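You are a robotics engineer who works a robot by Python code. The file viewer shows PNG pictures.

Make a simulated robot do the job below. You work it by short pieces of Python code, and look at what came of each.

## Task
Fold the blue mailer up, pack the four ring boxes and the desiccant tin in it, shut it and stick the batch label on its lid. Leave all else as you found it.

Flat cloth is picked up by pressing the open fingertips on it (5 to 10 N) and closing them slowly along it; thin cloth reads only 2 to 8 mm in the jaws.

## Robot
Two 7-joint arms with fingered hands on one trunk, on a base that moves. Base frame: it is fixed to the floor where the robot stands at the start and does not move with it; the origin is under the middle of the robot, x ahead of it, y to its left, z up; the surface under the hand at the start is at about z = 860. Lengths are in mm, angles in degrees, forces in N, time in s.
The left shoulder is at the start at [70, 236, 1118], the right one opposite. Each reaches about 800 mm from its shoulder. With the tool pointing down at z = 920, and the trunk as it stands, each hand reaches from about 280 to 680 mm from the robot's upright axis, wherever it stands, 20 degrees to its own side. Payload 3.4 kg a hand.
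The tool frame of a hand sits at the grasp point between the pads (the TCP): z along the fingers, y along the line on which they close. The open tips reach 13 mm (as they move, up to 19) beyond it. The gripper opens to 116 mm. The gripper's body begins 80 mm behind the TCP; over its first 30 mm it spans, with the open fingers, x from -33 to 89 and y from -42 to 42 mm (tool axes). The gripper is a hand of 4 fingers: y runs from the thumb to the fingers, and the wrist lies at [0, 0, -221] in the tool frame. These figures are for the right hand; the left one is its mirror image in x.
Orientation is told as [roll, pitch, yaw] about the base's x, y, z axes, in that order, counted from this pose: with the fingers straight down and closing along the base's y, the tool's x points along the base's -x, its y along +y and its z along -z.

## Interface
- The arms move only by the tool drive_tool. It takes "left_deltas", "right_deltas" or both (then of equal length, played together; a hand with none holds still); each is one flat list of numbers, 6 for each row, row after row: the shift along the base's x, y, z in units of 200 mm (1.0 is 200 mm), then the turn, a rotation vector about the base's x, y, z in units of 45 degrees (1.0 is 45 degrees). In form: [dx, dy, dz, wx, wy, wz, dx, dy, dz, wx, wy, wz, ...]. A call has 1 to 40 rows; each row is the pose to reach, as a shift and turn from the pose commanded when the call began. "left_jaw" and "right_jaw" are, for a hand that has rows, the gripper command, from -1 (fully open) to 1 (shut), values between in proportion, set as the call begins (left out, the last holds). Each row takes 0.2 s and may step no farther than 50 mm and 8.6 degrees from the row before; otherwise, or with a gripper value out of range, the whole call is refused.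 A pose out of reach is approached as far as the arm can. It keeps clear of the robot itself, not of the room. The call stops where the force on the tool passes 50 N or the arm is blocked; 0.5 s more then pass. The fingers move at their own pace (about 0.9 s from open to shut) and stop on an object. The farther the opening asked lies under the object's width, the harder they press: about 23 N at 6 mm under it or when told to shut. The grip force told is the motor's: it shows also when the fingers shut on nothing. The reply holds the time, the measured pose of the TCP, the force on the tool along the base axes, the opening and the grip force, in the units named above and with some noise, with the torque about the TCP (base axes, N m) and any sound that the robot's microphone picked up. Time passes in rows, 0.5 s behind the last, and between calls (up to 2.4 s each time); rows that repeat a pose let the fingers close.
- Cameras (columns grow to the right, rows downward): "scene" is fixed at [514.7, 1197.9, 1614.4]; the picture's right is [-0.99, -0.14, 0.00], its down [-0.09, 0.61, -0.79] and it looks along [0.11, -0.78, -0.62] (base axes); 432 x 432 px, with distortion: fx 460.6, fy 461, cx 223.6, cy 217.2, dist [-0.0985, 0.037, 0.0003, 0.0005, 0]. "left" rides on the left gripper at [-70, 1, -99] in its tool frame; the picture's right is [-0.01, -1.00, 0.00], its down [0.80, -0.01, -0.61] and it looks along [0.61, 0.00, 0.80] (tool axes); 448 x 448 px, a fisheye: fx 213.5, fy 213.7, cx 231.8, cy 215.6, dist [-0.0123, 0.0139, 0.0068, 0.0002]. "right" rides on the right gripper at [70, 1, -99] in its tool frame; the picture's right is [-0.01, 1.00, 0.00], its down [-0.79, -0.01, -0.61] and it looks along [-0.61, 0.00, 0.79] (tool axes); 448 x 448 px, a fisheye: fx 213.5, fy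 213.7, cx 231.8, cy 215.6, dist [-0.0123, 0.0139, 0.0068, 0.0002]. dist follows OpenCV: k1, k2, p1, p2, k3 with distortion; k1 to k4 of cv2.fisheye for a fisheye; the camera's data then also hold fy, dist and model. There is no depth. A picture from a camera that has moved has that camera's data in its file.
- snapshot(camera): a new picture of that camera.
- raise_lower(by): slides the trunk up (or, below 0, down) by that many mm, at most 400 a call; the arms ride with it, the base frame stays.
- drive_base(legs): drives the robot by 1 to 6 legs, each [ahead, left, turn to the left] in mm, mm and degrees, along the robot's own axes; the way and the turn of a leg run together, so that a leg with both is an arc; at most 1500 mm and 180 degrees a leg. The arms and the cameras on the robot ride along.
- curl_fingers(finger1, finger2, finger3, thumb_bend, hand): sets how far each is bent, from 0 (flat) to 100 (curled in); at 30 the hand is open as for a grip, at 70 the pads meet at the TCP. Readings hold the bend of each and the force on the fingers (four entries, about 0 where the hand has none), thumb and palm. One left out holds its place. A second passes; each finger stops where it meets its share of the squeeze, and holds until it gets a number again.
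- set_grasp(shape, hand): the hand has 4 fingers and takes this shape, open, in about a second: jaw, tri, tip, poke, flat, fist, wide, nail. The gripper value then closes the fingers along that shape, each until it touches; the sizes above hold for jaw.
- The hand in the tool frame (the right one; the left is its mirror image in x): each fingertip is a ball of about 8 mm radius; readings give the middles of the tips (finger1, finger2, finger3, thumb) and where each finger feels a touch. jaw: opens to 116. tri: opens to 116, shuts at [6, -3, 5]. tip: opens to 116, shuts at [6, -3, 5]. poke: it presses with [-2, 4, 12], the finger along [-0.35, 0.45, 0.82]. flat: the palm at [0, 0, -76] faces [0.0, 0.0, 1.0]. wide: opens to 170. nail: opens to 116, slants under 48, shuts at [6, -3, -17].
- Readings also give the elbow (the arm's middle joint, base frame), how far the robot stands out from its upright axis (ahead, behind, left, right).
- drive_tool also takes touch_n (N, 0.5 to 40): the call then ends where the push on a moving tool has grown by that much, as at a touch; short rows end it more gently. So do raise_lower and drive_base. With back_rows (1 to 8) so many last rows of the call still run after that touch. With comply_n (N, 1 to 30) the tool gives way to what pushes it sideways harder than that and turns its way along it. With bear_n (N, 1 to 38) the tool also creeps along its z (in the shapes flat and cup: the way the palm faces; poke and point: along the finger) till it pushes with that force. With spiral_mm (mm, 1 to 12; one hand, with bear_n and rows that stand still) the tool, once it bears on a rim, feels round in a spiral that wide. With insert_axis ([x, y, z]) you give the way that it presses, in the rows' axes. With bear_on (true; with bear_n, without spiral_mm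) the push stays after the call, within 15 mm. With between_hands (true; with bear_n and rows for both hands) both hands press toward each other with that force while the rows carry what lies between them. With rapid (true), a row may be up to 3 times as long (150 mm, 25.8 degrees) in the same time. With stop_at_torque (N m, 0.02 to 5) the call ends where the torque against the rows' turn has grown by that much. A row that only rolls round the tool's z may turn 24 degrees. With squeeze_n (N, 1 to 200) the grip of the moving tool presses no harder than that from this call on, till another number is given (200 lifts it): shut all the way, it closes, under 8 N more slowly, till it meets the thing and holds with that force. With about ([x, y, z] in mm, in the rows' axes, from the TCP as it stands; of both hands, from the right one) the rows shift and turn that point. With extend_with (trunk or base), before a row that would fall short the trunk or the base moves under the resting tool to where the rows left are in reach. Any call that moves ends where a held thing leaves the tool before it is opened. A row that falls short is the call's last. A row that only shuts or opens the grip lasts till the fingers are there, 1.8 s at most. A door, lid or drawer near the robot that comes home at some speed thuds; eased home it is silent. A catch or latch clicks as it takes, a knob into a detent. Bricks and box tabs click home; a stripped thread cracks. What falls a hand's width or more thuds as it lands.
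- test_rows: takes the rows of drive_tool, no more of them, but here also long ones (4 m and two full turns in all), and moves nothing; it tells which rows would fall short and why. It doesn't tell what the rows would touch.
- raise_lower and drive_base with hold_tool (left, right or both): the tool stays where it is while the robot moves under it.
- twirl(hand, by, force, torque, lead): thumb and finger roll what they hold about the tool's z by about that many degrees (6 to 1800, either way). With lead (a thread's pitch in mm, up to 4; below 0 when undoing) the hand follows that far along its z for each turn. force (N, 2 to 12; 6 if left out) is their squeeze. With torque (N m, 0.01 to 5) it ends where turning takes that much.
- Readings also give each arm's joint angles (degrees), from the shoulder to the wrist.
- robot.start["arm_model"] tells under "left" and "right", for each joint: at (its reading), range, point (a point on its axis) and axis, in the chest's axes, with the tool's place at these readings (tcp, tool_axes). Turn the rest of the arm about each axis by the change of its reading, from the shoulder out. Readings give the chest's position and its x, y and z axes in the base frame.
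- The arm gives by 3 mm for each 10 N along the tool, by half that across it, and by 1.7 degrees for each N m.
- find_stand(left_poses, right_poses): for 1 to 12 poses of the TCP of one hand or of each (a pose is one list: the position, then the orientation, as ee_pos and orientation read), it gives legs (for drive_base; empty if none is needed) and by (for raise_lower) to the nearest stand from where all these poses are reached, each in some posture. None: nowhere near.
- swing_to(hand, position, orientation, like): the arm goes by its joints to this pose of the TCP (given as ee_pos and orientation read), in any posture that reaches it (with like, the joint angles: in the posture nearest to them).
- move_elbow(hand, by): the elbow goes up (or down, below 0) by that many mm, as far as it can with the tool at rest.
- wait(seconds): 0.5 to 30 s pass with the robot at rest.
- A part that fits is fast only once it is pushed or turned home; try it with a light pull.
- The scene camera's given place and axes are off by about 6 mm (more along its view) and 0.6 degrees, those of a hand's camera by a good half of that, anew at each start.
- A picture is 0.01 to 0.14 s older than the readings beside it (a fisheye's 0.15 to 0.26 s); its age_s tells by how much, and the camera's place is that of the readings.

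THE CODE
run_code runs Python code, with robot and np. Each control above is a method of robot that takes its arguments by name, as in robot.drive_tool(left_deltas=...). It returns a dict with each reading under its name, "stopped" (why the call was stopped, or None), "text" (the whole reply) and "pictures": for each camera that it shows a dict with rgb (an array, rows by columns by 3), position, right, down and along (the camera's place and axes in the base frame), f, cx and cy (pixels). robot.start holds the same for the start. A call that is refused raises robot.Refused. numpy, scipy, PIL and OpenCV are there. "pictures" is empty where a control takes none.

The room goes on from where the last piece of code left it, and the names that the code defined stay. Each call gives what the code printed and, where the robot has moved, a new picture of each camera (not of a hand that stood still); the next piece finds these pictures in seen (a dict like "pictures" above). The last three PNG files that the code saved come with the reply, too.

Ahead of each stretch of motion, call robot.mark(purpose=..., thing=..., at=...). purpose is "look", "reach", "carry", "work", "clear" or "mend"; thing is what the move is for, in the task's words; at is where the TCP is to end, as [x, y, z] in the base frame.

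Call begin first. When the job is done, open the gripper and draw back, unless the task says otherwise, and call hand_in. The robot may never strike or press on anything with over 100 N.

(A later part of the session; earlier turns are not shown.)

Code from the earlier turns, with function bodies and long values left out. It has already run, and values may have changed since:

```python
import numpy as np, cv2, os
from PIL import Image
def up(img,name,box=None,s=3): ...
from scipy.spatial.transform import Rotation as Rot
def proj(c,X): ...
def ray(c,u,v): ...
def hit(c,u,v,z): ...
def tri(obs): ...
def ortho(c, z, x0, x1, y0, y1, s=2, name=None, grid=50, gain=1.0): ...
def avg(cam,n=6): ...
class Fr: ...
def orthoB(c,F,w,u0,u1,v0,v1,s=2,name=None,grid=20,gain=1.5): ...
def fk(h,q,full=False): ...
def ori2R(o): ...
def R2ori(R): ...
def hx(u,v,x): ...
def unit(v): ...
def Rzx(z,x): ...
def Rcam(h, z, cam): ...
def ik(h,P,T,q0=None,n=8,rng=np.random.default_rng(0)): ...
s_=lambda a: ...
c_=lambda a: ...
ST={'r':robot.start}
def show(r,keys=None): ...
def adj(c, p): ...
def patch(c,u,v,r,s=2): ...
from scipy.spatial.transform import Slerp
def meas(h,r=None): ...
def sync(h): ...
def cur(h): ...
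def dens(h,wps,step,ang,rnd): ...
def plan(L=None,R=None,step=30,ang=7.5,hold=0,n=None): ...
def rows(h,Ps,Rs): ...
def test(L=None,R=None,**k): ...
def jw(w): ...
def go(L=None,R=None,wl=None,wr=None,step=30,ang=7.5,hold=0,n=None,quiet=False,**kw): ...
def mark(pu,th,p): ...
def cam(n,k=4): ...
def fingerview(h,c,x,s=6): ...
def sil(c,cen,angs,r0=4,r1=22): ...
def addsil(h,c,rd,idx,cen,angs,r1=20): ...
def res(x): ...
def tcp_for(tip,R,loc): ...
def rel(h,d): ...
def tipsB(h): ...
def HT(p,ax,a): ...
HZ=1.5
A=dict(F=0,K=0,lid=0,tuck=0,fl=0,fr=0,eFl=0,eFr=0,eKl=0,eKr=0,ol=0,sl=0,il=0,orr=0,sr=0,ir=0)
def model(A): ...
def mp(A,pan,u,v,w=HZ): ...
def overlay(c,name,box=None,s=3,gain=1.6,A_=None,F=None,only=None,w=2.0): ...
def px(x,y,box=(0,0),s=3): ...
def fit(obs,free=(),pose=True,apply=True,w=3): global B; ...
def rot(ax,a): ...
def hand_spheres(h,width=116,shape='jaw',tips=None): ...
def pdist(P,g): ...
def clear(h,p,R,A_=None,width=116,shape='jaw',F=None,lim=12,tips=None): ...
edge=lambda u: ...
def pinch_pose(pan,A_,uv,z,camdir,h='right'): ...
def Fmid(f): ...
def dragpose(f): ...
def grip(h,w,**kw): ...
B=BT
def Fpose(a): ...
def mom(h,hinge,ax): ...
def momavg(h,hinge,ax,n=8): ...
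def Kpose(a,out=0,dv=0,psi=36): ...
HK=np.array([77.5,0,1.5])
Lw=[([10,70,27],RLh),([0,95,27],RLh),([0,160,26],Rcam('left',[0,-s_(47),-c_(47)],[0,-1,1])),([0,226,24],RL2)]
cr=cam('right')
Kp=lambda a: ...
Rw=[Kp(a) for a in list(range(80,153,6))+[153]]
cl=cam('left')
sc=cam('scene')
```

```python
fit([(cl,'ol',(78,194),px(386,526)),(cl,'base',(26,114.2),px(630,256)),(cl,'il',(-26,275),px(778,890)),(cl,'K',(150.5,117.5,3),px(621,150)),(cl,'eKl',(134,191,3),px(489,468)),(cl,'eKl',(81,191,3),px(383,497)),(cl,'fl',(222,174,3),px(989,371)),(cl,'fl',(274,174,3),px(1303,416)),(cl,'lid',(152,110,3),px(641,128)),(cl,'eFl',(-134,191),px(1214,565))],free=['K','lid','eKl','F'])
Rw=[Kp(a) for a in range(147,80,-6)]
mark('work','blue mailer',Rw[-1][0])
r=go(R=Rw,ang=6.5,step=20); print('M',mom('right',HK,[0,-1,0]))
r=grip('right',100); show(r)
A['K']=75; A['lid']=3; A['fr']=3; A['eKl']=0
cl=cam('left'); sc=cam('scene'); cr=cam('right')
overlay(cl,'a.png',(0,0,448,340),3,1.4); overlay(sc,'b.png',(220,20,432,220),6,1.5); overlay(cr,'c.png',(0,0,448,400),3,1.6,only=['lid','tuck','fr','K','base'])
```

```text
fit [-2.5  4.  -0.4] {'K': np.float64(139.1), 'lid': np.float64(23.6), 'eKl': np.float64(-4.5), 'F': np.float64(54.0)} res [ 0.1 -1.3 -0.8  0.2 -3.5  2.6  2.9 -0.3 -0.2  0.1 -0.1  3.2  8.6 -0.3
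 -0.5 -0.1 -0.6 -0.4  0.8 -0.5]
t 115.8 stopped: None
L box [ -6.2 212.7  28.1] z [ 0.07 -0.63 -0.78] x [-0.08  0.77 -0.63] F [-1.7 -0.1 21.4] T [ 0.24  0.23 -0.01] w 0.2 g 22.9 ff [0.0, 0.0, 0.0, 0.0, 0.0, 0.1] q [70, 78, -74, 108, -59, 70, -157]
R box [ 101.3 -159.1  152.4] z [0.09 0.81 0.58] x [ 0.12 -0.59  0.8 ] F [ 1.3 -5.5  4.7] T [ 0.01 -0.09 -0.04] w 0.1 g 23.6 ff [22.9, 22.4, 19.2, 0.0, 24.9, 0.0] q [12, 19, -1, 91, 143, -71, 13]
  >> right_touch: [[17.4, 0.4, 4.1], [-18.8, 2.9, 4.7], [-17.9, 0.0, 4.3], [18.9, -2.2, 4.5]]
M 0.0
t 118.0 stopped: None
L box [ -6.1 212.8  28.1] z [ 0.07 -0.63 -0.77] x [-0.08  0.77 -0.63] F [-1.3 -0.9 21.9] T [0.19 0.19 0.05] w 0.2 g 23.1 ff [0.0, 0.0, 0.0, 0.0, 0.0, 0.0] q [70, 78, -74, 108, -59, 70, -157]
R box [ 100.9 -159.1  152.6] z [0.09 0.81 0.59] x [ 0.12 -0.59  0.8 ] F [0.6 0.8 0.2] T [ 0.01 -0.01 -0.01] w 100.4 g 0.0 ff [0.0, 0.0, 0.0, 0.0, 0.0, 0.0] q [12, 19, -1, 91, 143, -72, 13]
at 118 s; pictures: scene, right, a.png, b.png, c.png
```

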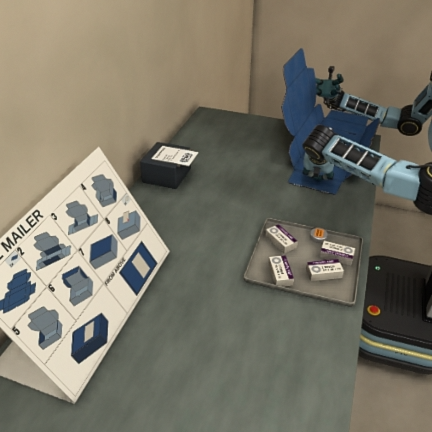

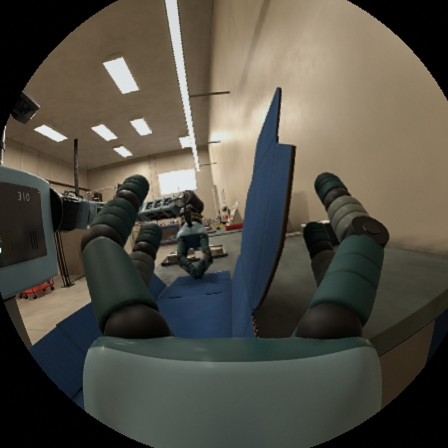

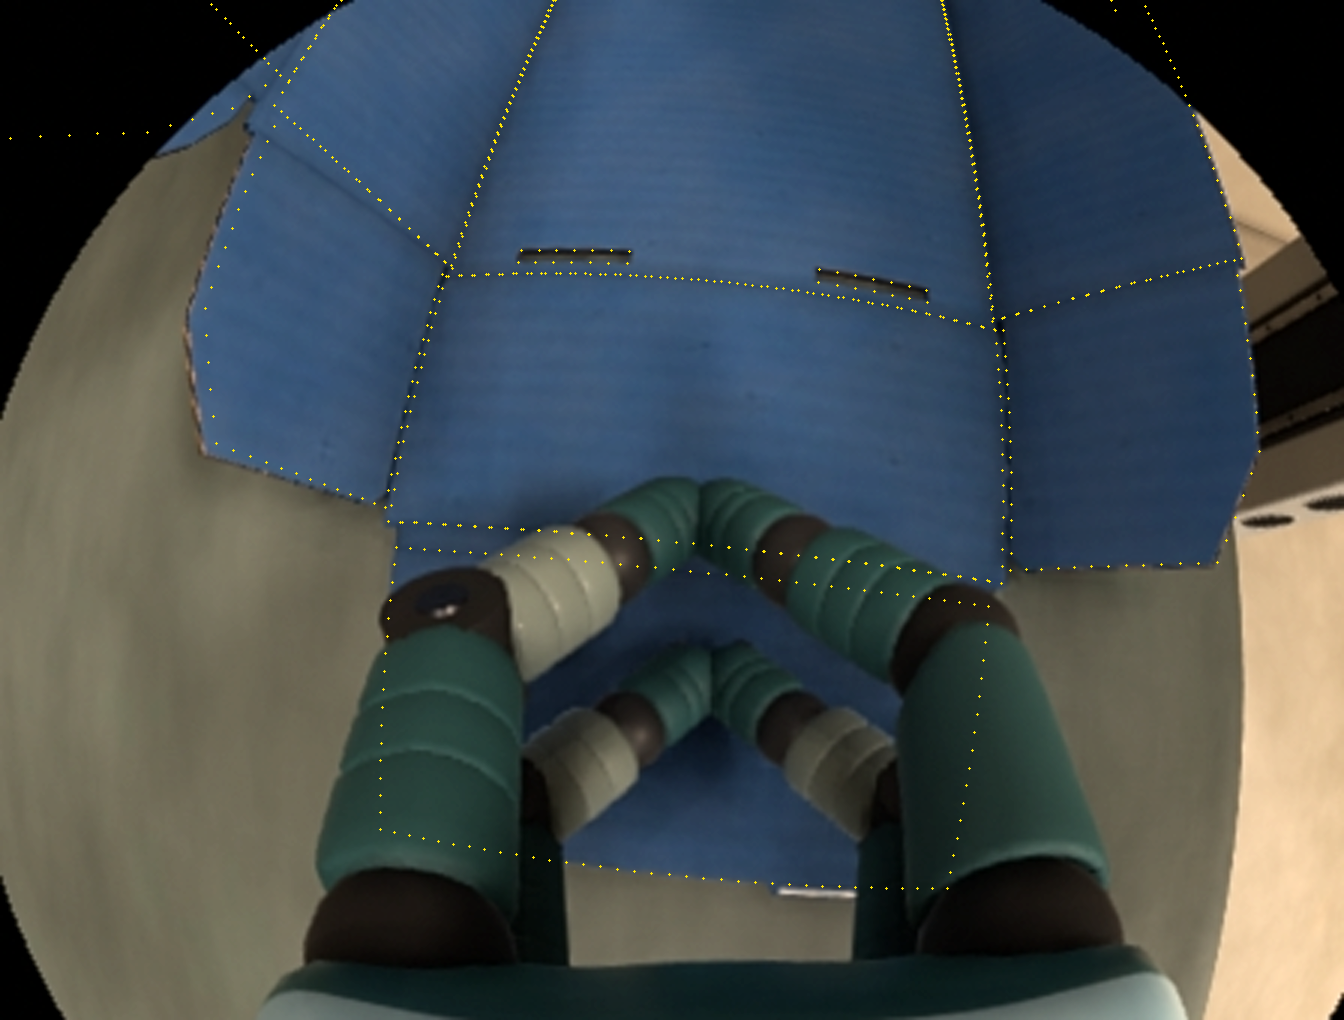

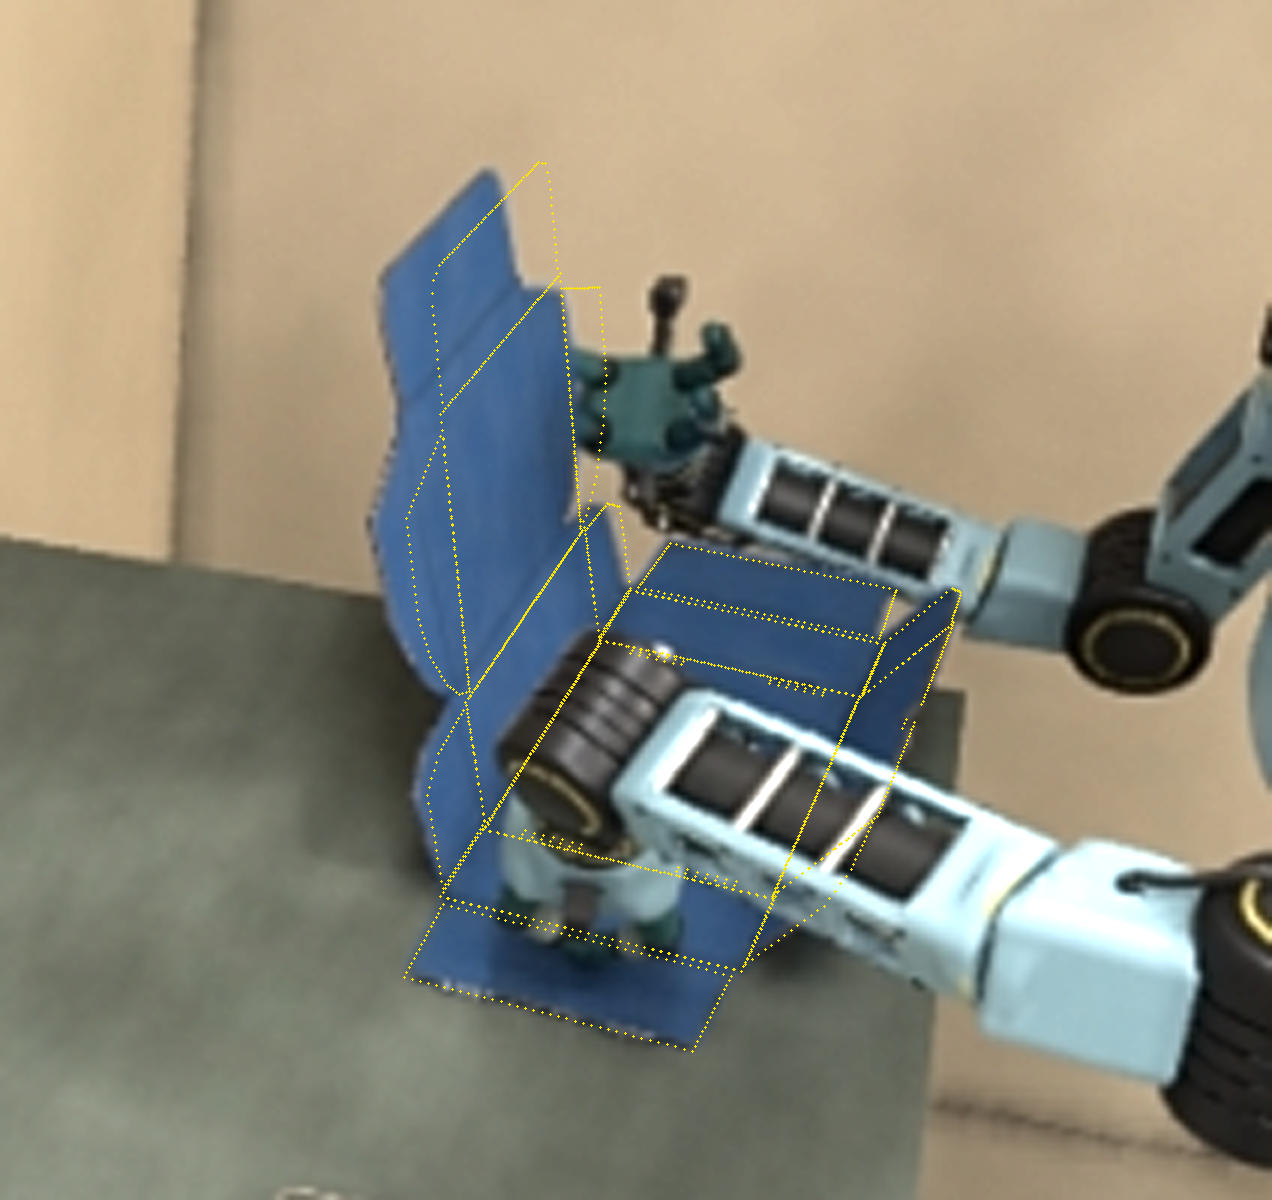

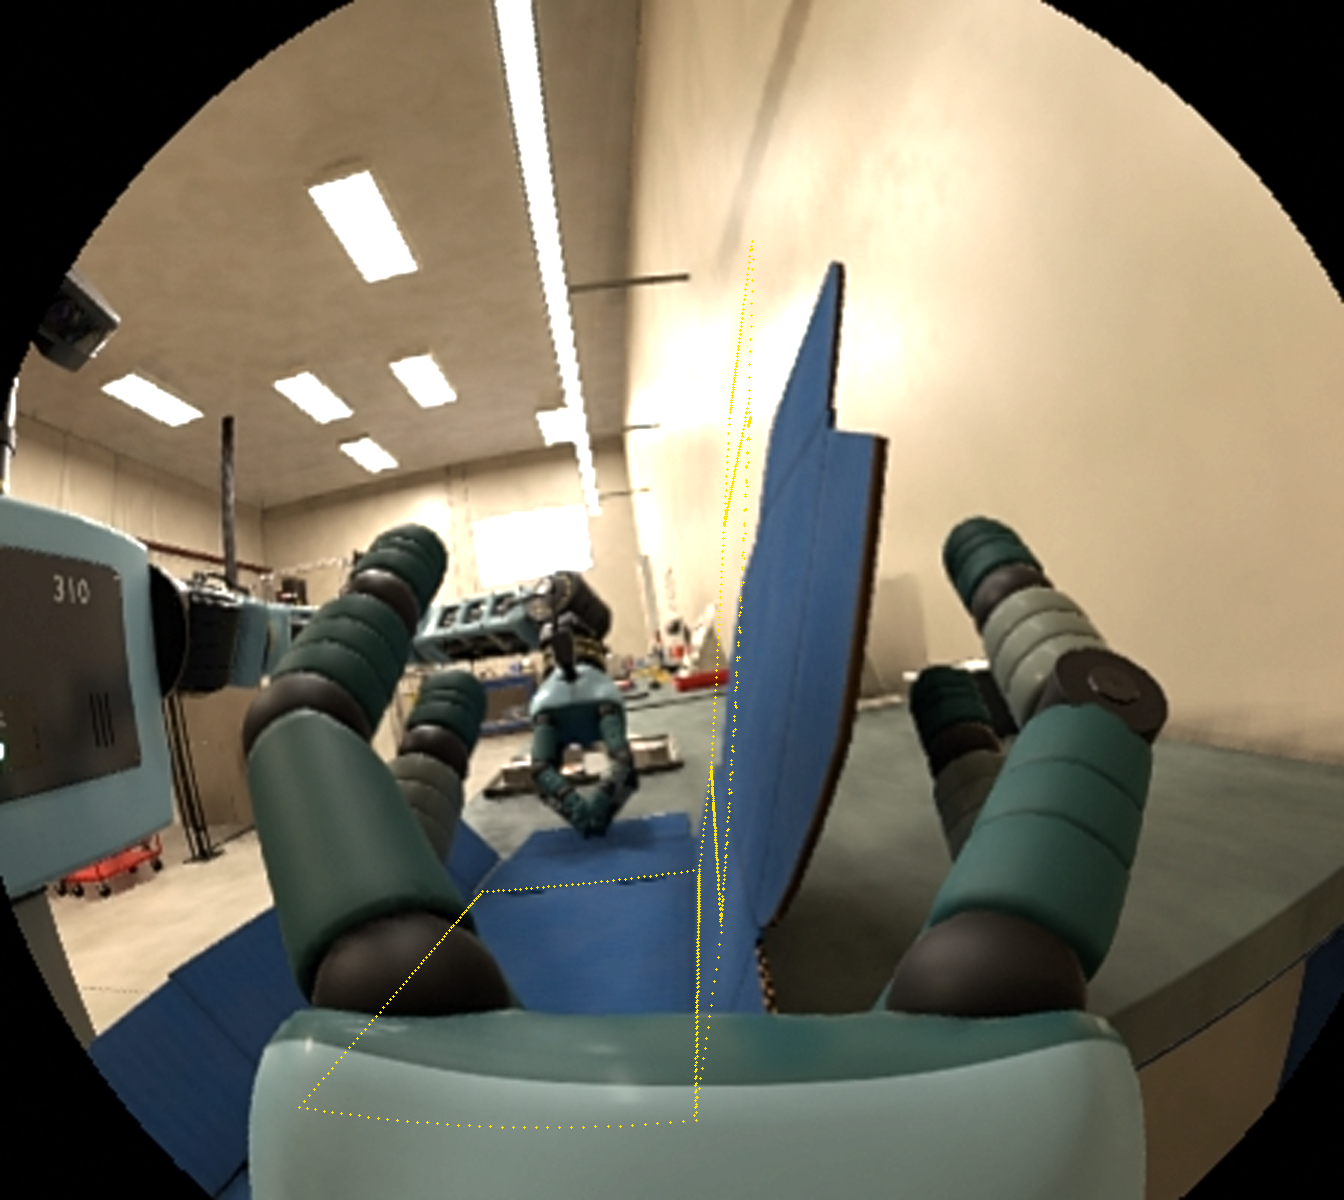

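```python
fit([(cl,'K',(150.5,117.5,3),px(249,129)),(cl,'eKl',(134,191,3),px(203,453)),(cl,'eKl',(145.5,167,3),px(188,325)),(cr,'fr',(274,-174,1.5),px(880,438)),(cr,'lid',(294,-110,3),px(832,430)),(cr,'tuck',(366,-100,1.5),px(838,264)),(cr,'lid',(151,-112,3),px(757,930))],free=['K','lid','fr','eKl'],pose=False)
def pen(h,p,R,A_,pan,width,shape='jaw'):
    S,N=hand_spheres(h,width,shape); X=S[:,:3]@R.T+p; T,G=model(A_)
    d=pdist((X-T[pan][:3,3])@T[pan][:3,:3],G[pan])-S[:,3]; i=d.argmin(); return d[i],N[i]
def simpush(h,wps,key,A0,width,pan=None,step=4,lim=6,every=5,shape='jaw',start=None):
    a=dict(A0); pan=pan or key; pts=[start or cur(h)]+list(wps); k=0
    for j,((p0,R0_),(p1,R1_)) in enumerate(zip(pts[:-1],pts[1:])):
        Rr=Rot.from_matrix([R0_,R1_]); n=int(max(np.linalg.norm(np.array(p1)-p0)/step,np.degrees((Rr[1]*Rr[0].inv()).magnitude())/2))+1
        for f in np.arange(1,n+1)/n:
            p=np.array(p0)+(np.array(p1)-p0)*f; R=Slerp([0,1],Rr)(f).as_matrix(); w=width[j] if np.ndim(width) else width
            nm=''; a0=a[key]
            while a[key]<179:
                d,nm_=pen(h,p,R,a,pan,w,shape)
                if d>=0: break
                a[key]+=1; nm=nm_
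            k+=1
            o=[c for c in clear(h,p,R,a,w,shape,lim=lim) if c[0]!=pan]
            if f==1 or a[key]-a0>12 or (k%every==0 and o and min(c[2] for c in o)<2): print(j,round(f,2),p.round(),key,round(a[key]),nm,o)
    return a
def Rdir(h,yaw,down,roll=0):
    # fingers point toward the box's middle line (right: +v, left: -v), yaw>0 turns them to +u; camera on top, roll>0 leans it to +u
    s=1 if h=='right' else -1
    z=np.array([s_(yaw)*c_(down),s*c_(yaw)*c_(down),-s_(down)]); upv=np.array([s_(yaw)*s_(down),s*c_(yaw)*s_(down),c_(down)])
    side=np.array([c_(yaw),-s*s_(yaw),0]); return Rcam(h,z,upv*c_(roll)+side*s_(roll))
def earpt(pan,A_,ang,l,hh,off=9.5):
    a=dict(A_); a[pan]=ang; su=1 if pan[1]=='K' else -1; sv=1 if pan[2]=='l' else -1
    return mp(a,pan,su*(77.5+hh),sv*(117.5+l),HZ-off)
W=70; FA=np.array([0,8+W/2,5.])
print(Rdir('right',0,0)@FA)
Rw=[]
for ang,l,yaw,dn,off in ((0,52,0,12,22),(20,52,3,14,9.5),(45,52,6,16,9.5),(70,52,10,18,9.5),(95,52,15,20,9.5),(120,54,22,22,9.5),(140,56,28,22,9.5),(152,56,30,22,9.5)):
    R=Rdir('right',yaw,dn,18); Rw.append((earpt('eKr',A,ang,l,38,off)-R@FA,R))
Rw=[(np.array([100,-190,105]),Rdir('right',0,-10,15))]+Rw
simpush('right',Rw,'eKr',A,W); test(None,Rw)
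```

```text
fit [0. 0. 0.] {'K': np.float64(65.7), 'lid': np.float64(7.6), 'fr': np.float64(1.4), 'eKl': np.float64(1.2)} res [-0.8 -1.1 -0.6 -1.7 -1.1 -1.7 -0.   0.2 -1.9  2.9  1.1 -3.   0.2 -0.7]
[43.  5.  0.]
0 1.0 [ 100. -190.  105.] eKr 0  []
1 1.0 [  72. -172.   41.] eKr 0  []
2 1.0 [  44. -169.   54.] eKr 24 tip0 []
3 1.0 [  25. -158.   63.] eKr 50 tip0 []
4 1.0 [  11. -138.   69.] eKr 76 tip0 []
5 1.0 [   6. -112.   72.] eKr 100 tip0 []
6 1.0 [  8. -83.  72.] eKr 124 tip0 []
7 1.0 [ 18. -61.  68.] eKr 143 tip0 []
8 1.0 [ 26. -52.  65.] eKr 155 tip0 []
TEST 13 every row is in reach
right fingertips at the last pose, as now bent (base frame): [[379.0, -264.0, 922.0], [360.0, -264.0, 889.0], [295.0, -175.0, 922.0], [314.0, -175.0, 955.0]]
at 118 s; pictures: scene
```

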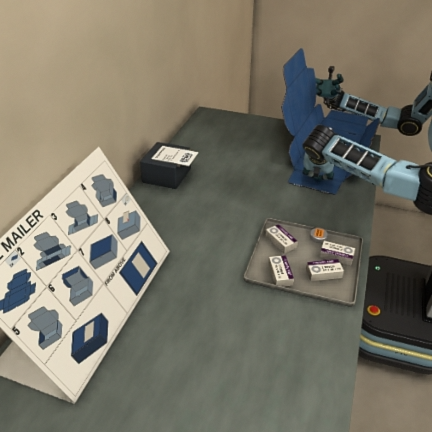

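```python
mark('work','blue mailer',Rw[-1][0])
r=go(R=Rw,wr=W,step=20,ang=8)
cr=cam('right'); sc=cam('scene'); A['eKr']=145
overlay(cr,'a.png',(0,0,448,400),3,1.8,only=['eKr','K','base']); overlay(sc,'b.png',(220,20,432,220),6,1.5,only=['eKr','K','lid'])
```

```text
t 121.9 stopped: None
L box [ -6.1 212.8  28.1] z [ 0.07 -0.63 -0.77] x [-0.08  0.77 -0.63] F [ 0.1 -0.1 21.6] T [ 0.15  0.17 -0.01] w 0.2 g 23.4 ff [0.1, 0.0, 0.0, 0.0, 0.1, 0.0] q [70, 78, -74, 108, -59, 70, -156]
R box [ 26.6 -52.4  64.5] z [ 0.46  0.8  -0.38] x [0.45 0.15 0.88] F [-0.6 -1.  -0.5] T [-0.01 -0.   -0.05] w 68.6 g 0.1 ff [0.0, 0.7, 0.0, 0.0, 0.1, 0.0] q [11, 47, -28, 140, 49, -46, 112]
  >> right_touch: [-, [-23.3, 47.2, 13.0], -, -]
at 122 s; pictures: scene, right, a.png, b.png
```

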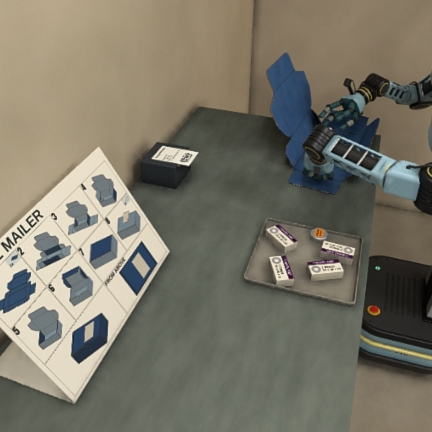

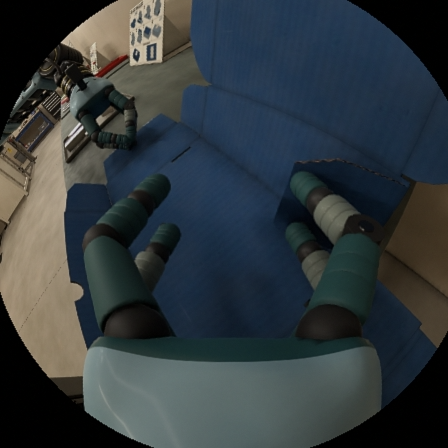

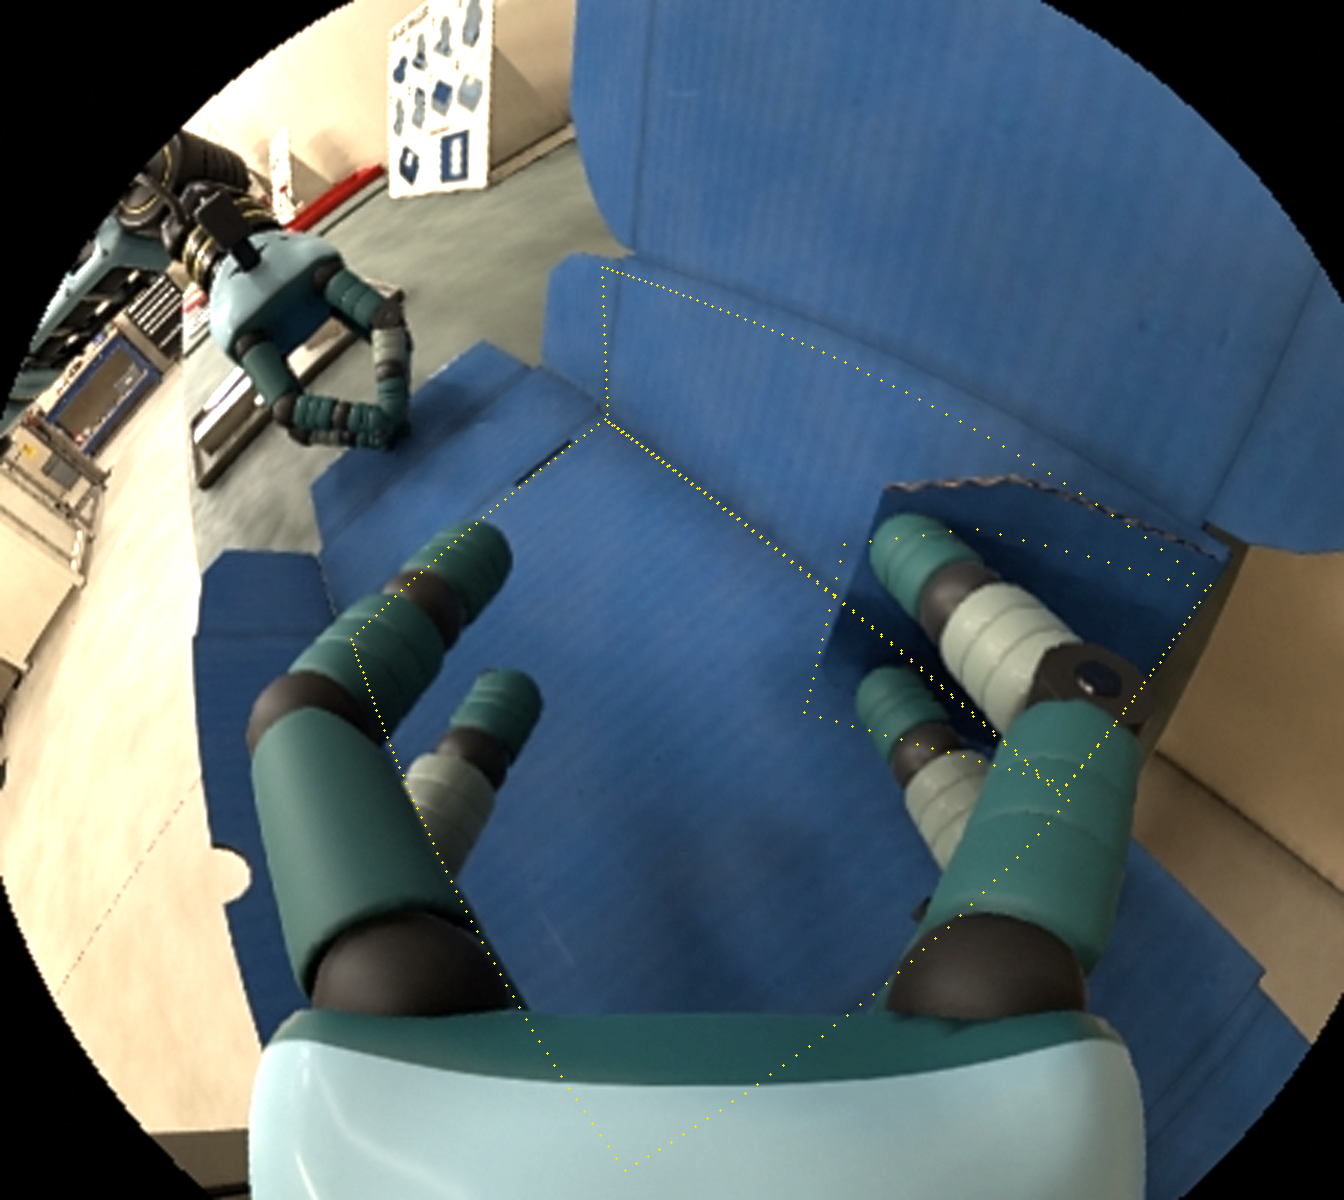

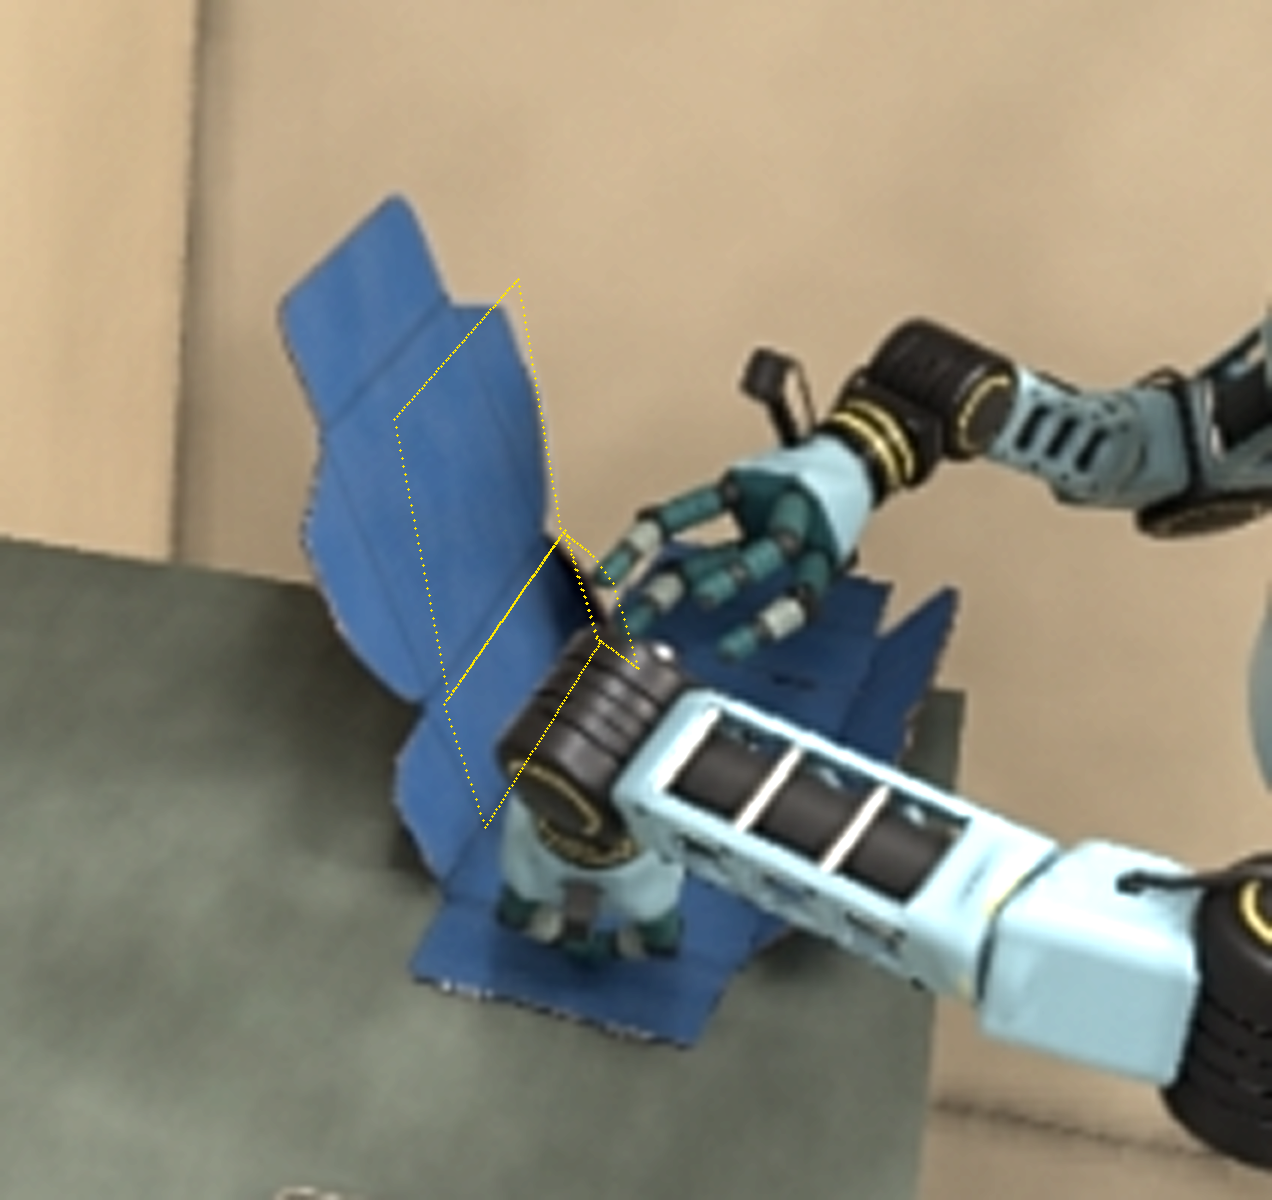

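```python
ob=[(cr,'K',(150.5,-117.5,3),px(1229,548)),(cr,'K',(150.5,117.5,3),px(620,256)),(cr,'eKr',(134,-191,0),px(886,489)),(cr,'eKr',(145.5,-167,1.5),px(1015,478)),(sc,'tuck',(366,-98,1.5),px(398,197,(220,20),6)),(sc,'tuck',(366,98,1.5),px(281,310,(220,20),6))]
fit(ob,free=['K','eKr','lid'],pose=False)
r=robot.wait(seconds=6); show(r)
cr2=cam('right'); sc2=cam('scene')
d=np.hstack([cv2.resize(k['rgb'][40:160,255:335],None,fx=7,fy=7,interpolation=cv2.INTER_CUBIC) for k in (sc,sc2)]); Image.fromarray(d).save('a.png')
```

```text
fit [0. 0. 0.] {'K': np.float64(56.2), 'eKr': np.float64(154.5), 'lid': np.float64(6.0)} res [-2.8  7.6  2.2  3.2  1.3 -0.2 -0.7  2.3  0.5  0.  -0.3  0.4]
t 127.9 stopped: None
L box [ -6.1 212.8  28.1] z [ 0.07 -0.63 -0.77] x [-0.08  0.77 -0.63] F [-1.  -0.6 22.1] T [0.19 0.18 0.01] w 0.2 g 22.5 ff [0.0, 0.1, 0.0, 0.0, 0.0, 0.0] q [70, 78, -74, 108, -59, 70, -157]
R box [ 26.6 -52.3  64.3] z [ 0.46  0.8  -0.38] x [0.45 0.15 0.88] F [-0.2 -0.5  1.1] T [ 0.05 -0.02 -0.03] w 69.5 g 0.0 ff [0.4, 0.2, 0.0, 0.0, 0.1, 0.1] q [11, 47, -28, 140, 49, -46, 112]
at 128 s; pictures: scene, a.png
```

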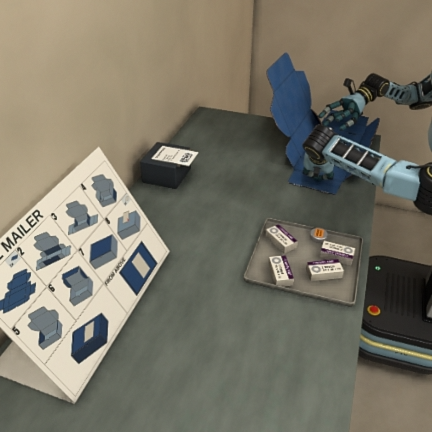

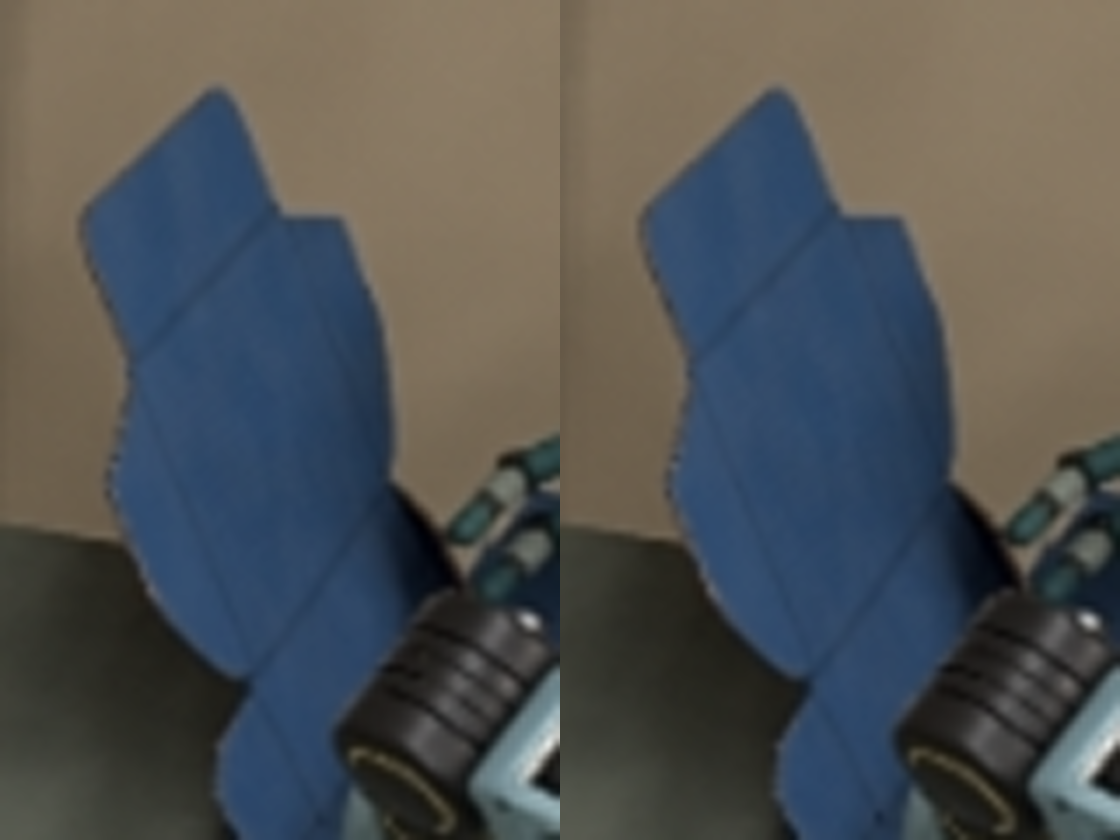

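```python
A['K']=65.7; A['lid']=7.6; A['eKr']=78
W=50; NN=np.array([0,-8-W/2,5.])
Rw2=[]
for ang,l,yaw,dn,off,ro in ((0,52,0,18,20,-25),(20,52,0,22,9.5,-25),(45,52,-2,27,9.5,-25),(70,52,-5,33,9.5,-25),(95,52,-8,38,9.5,-25),(120,54,-12,42,9.5,-25),(140,56,-16,45,9.5,-25),(153,56,-18,46,9.5,-25)):
    R=Rdir('right',yaw,dn,ro); Rw2.append((earpt('eFr',A,ang,l,38,off)-R@NN,R))
p,R=cur('right')
pre=[(p+[-22,-35,12],R),(np.array([-25,-175,85]),Rdir('right',12,20,0)),(Rw2[0][0]+[0,-48,18],Rw2[0][1])]
a_=dict(A); simpush('right',pre+Rw2,'eFr',a_,W); test(None,pre+Rw2)
```

```text
0 0.45 [ 16. -68.  70.] eFr 0  [('eKr', 'prox1', -11.0)]
0 0.91 [  6. -84.  75.] eFr 0  [('eKr', 'mid1', -8.7)]
0 1.0 [  4. -87.  77.] eFr 0  [('eKr', 'mid1', -7.6)]
1 0.17 [  -1. -102.   78.] eFr 0  [('eKr', 'mid1', -7.2)]
1 0.38 [  -7. -120.   80.] eFr 0  [('eKr', 'tip1', -3.5)]
1 1.0 [ -25. -175.   85.] eFr 0  []
2 1.0 [ -86. -218.   53.] eFr 0  []
3 1.0 [ -86. -170.   35.] eFr 0  []
4 1.0 [ -63. -169.   52.] eFr 27 tip3 []
5 1.0 [ -46. -158.   65.] eFr 54 tip3 []
6 1.0 [ -33. -138.   73.] eFr 80 tip3 []
7 1.0 [ -28. -114.   77.] eFr 106 tip3 []
8 1.0 [-30. -87.  76.] eFr 129 tip3 []
9 1.0 [-38. -66.  71.] eFr 147 tip3 []
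10 1.0 [-46. -56.  65.] eFr 159 tip3 []
TEST 17 right hand would fall short: row 2 (row 2: joint 4 at its end (1 is at the shoulder); short by 27.0 mm and 4.0 degrees; another posture of the arm reaches the last pose; with extend_with the robot looks for a place from which the rows are in reach)
right fingertips at the last pose, as now bent (base frame): [[294.0, -176.0, 946.0], [310.0, -202.0, 923.0], [233.0, -229.0, 897.0], [216.0, -205.0, 921.0]]
at 128 s; pictures: scene
```

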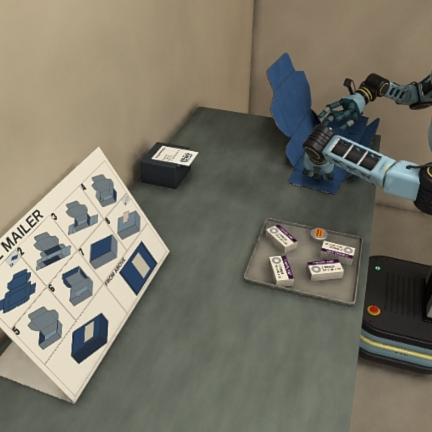

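```python
pre=[(p+[-12,-35,10],Rdir('right',14,22,10)),(np.array([-22,-170,82]),Rdir('right',2,20,-5)),(Rw2[0][0]+[0,-48,18],Rw2[0][1])]
test(None,pre+Rw2)
mark('work','blue mailer',Rw2[-1][0])
r=go(R=pre+Rw2,wr=W,step=22,ang=8)
cr=cam('right'); sc=cam('scene'); A['eFr']=150; A['F']=46
overlay(cr,'a.png',(0,0,448,400),3,1.8,only=['eKr','K','base','eFr','F']); overlay(sc,'b.png',(220,20,432,220),6,1.5,only=['eKr','K','lid'])
```

```text
TEST 16 every row is in reach
right fingertips at the last pose, as now bent (base frame): [[294.0, -176.0, 946.0], [310.0, -202.0, 923.0], [233.0, -229.0, 897.0], [216.0, -205.0, 921.0]]
t 132.7 stopped: None
L box [ -6.  212.8  28.1] z [ 0.07 -0.63 -0.77] x [-0.08  0.77 -0.63] F [-1.4 -0.1 22.2] T [0.19 0.17 0.05] w 0.2 g 22.9 ff [0.0, 0.0, 0.0, 0.0, 0.1, 0.0] q [70, 78, -74, 108, -59, 70, -157]
R box [-46.7 -54.3  64.6] z [-0.21  0.66 -0.72] x [-0.61  0.49  0.62] F [ 0.  -0.1  0.6] T [-0.01  0.01  0.02] w 48.6 g 0.0 ff [0.1, 0.0, 0.0, 0.0, 0.5, 0.0] q [44, 43, -40, 124, 96, -82, 30]
  >> right_touch: [-, -, -, [22.3, -35.6, 13.9]]
at 133 s; pictures: scene, right, a.png, b.png
```

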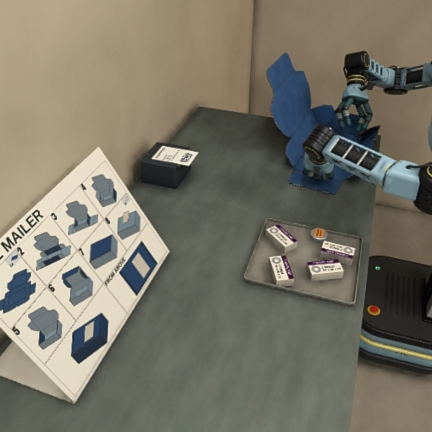

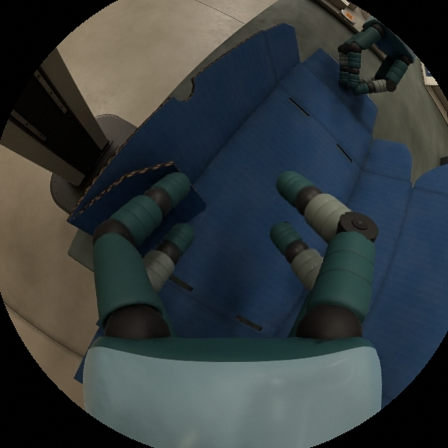

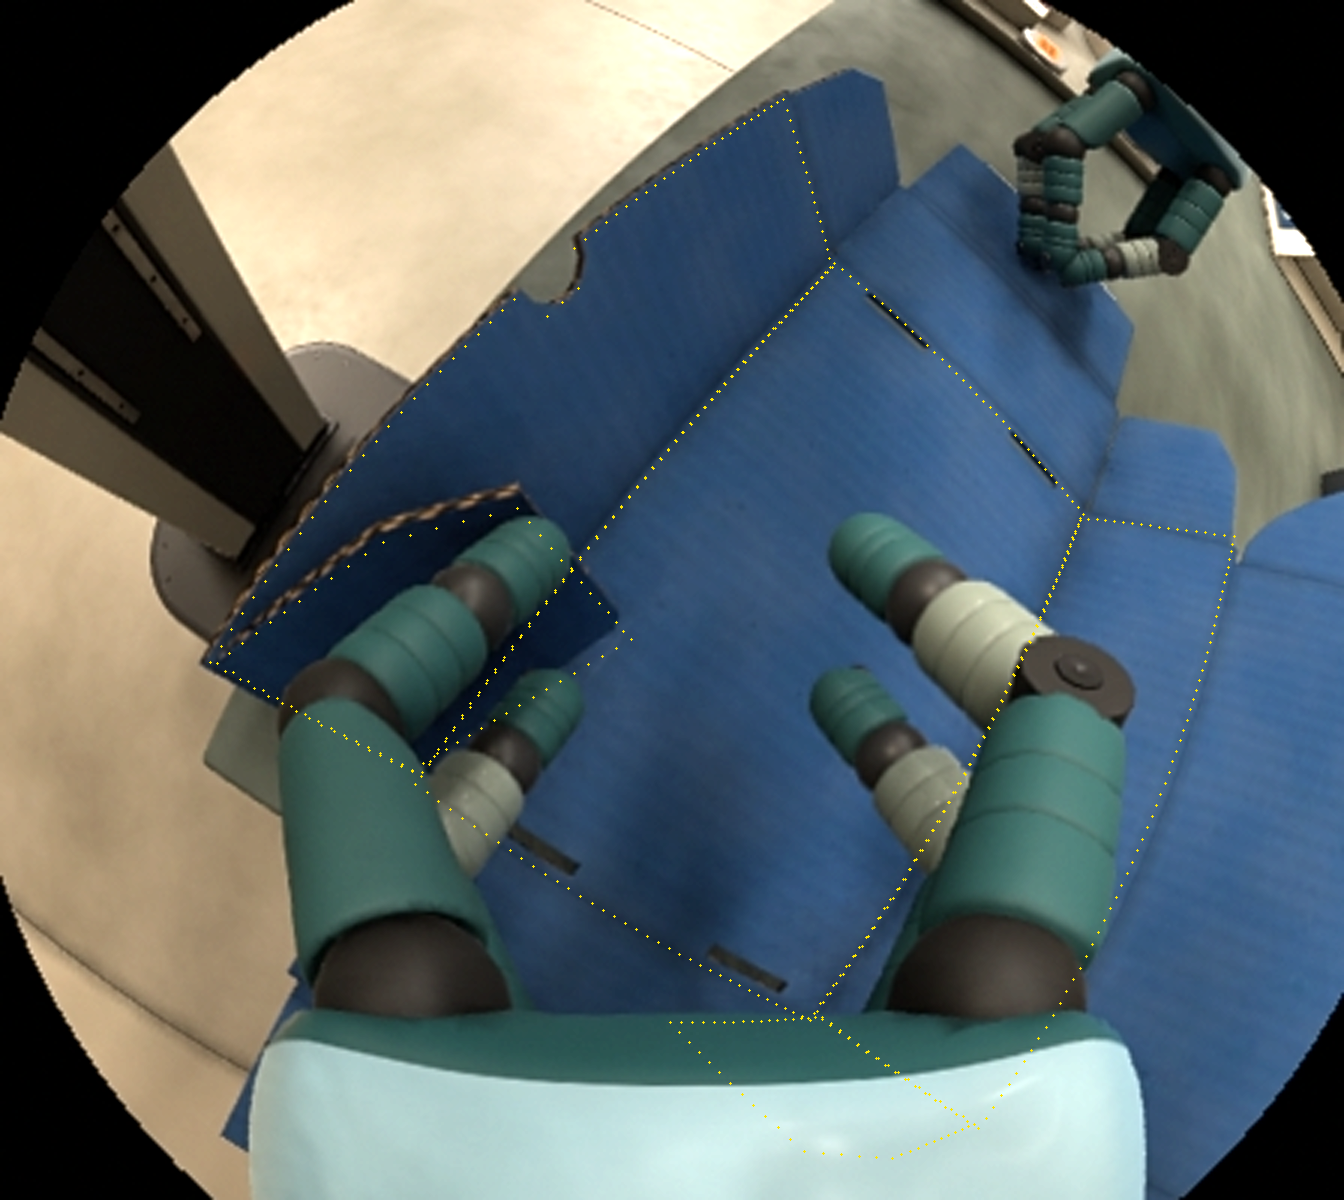

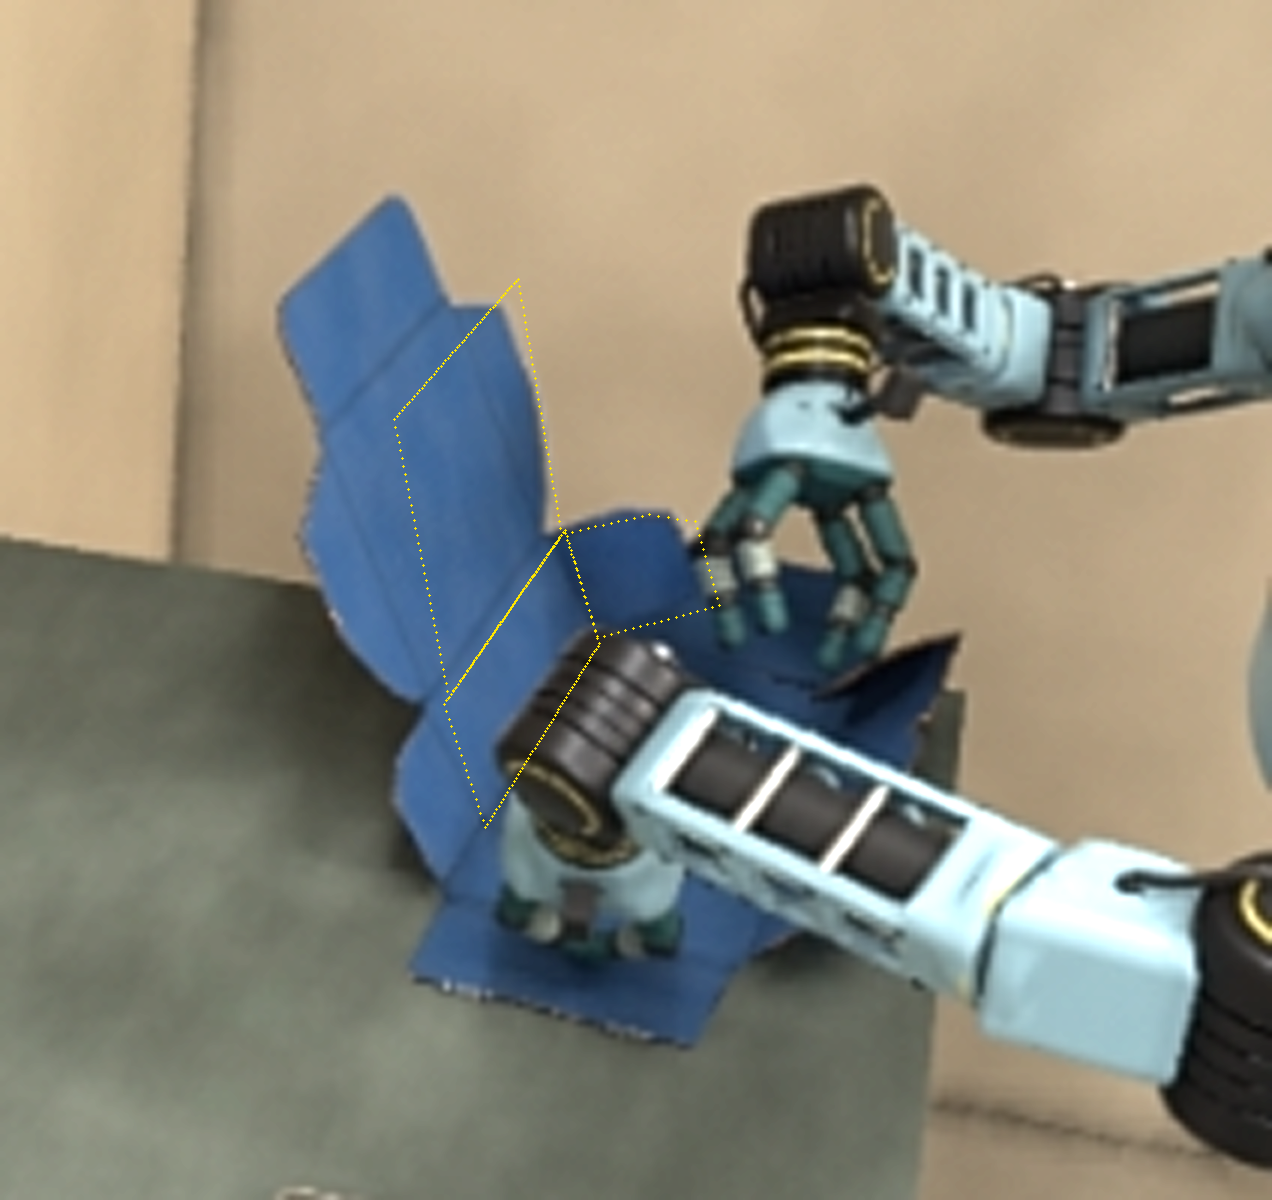

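```python
def Rside(h,tau,lean=0):
    s=1 if h=='right' else -1
    R=Rcam(h,[0,s*s_(tau),-c_(tau)],[-1,0,0]); return rot([0,-1,0],lean)@R
p,R=cur('right')
Rw=[(p+[12,-45,35],R),(np.array([-25,-200,130]),Slerp([0,1],Rot.from_matrix([R,Rside('right',70)]))(0.5).as_matrix()),(np.array([-12,-310,70]),Rside('right',70))]
A['F']=52; A['eFr']=70; A['K']=56; A['lid']=6; A['eKr']=68
P_,R_=plan(None,Rw,step=10)['right']
for p,R in zip(P_[::3],R_[::3]): print(B.b(p).round(),clear('right',B.b(p),B.R.T@R,width=90,lim=8))
test(None,Rw)
mark('reach','blue mailer',Rw[-1][0])
r=go(R=Rw,wr=116,step=30,ang=8)
cr=cam('right'); sc=cam('scene'); cl=cam('left')
overlay(cr,'a.png',(0,0,448,400),3,1.8); overlay(sc,'b.png',(220,20,432,220),6,1.5,only=['eKr','K','lid','eFr','F']); overlay(cl,'c.png',(0,0,448,340),3,1.4)
```

```text
[-44. -63.  71.] [('eFr', 'prox2', -12.0)]
[-38. -87.  89.] [('eFr', 'mid2', -9.0)]
[ -33. -112.  103.] [('eFr', 'tip2', -0.2)]
[ -31. -140.  112.] []
[ -28. -168.  121.] []
[ -25. -197.  129.] []
[ -22. -223.  117.] []
[ -19. -249.  103.] []
[ -16. -275.   89.] []
[ -13. -301.   75.] []
TEST 11 every row is in reach
right fingertips at the last pose, as now bent (base frame): [[209.0, -439.0, 959.0], [246.0, -450.0, 959.0], [239.0, -471.0, 897.0], [204.0, -460.0, 898.0]]
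t 135.6 stopped: None
L box [ -6.  212.7  28.1] z [ 0.07 -0.63 -0.78] x [-0.08  0.77 -0.63] F [-0.1  0.2 21.5] T [0.2  0.16 0.02] w 0.2 g 22.4 ff [0.0, 0.0, 0.1, 0.0, 0.0, 0.1] q [70, 78, -74, 108, -59, 70, -156]
R box [ -10.8 -309.4   69.6] z [-0.    0.94 -0.34] x [-1.  0.  0.] F [0.4 0.1 0.2] T [-0.01  0.03  0.  ] w 115.3 g 0.1 ff [0.0, 0.0, 0.1, 0.1, 0.1, 0.0] q [-12, 47, 30, 108, 122, -97, -69]
at 136 s; pictures: scene, right, a.png, b.png, c.png
```

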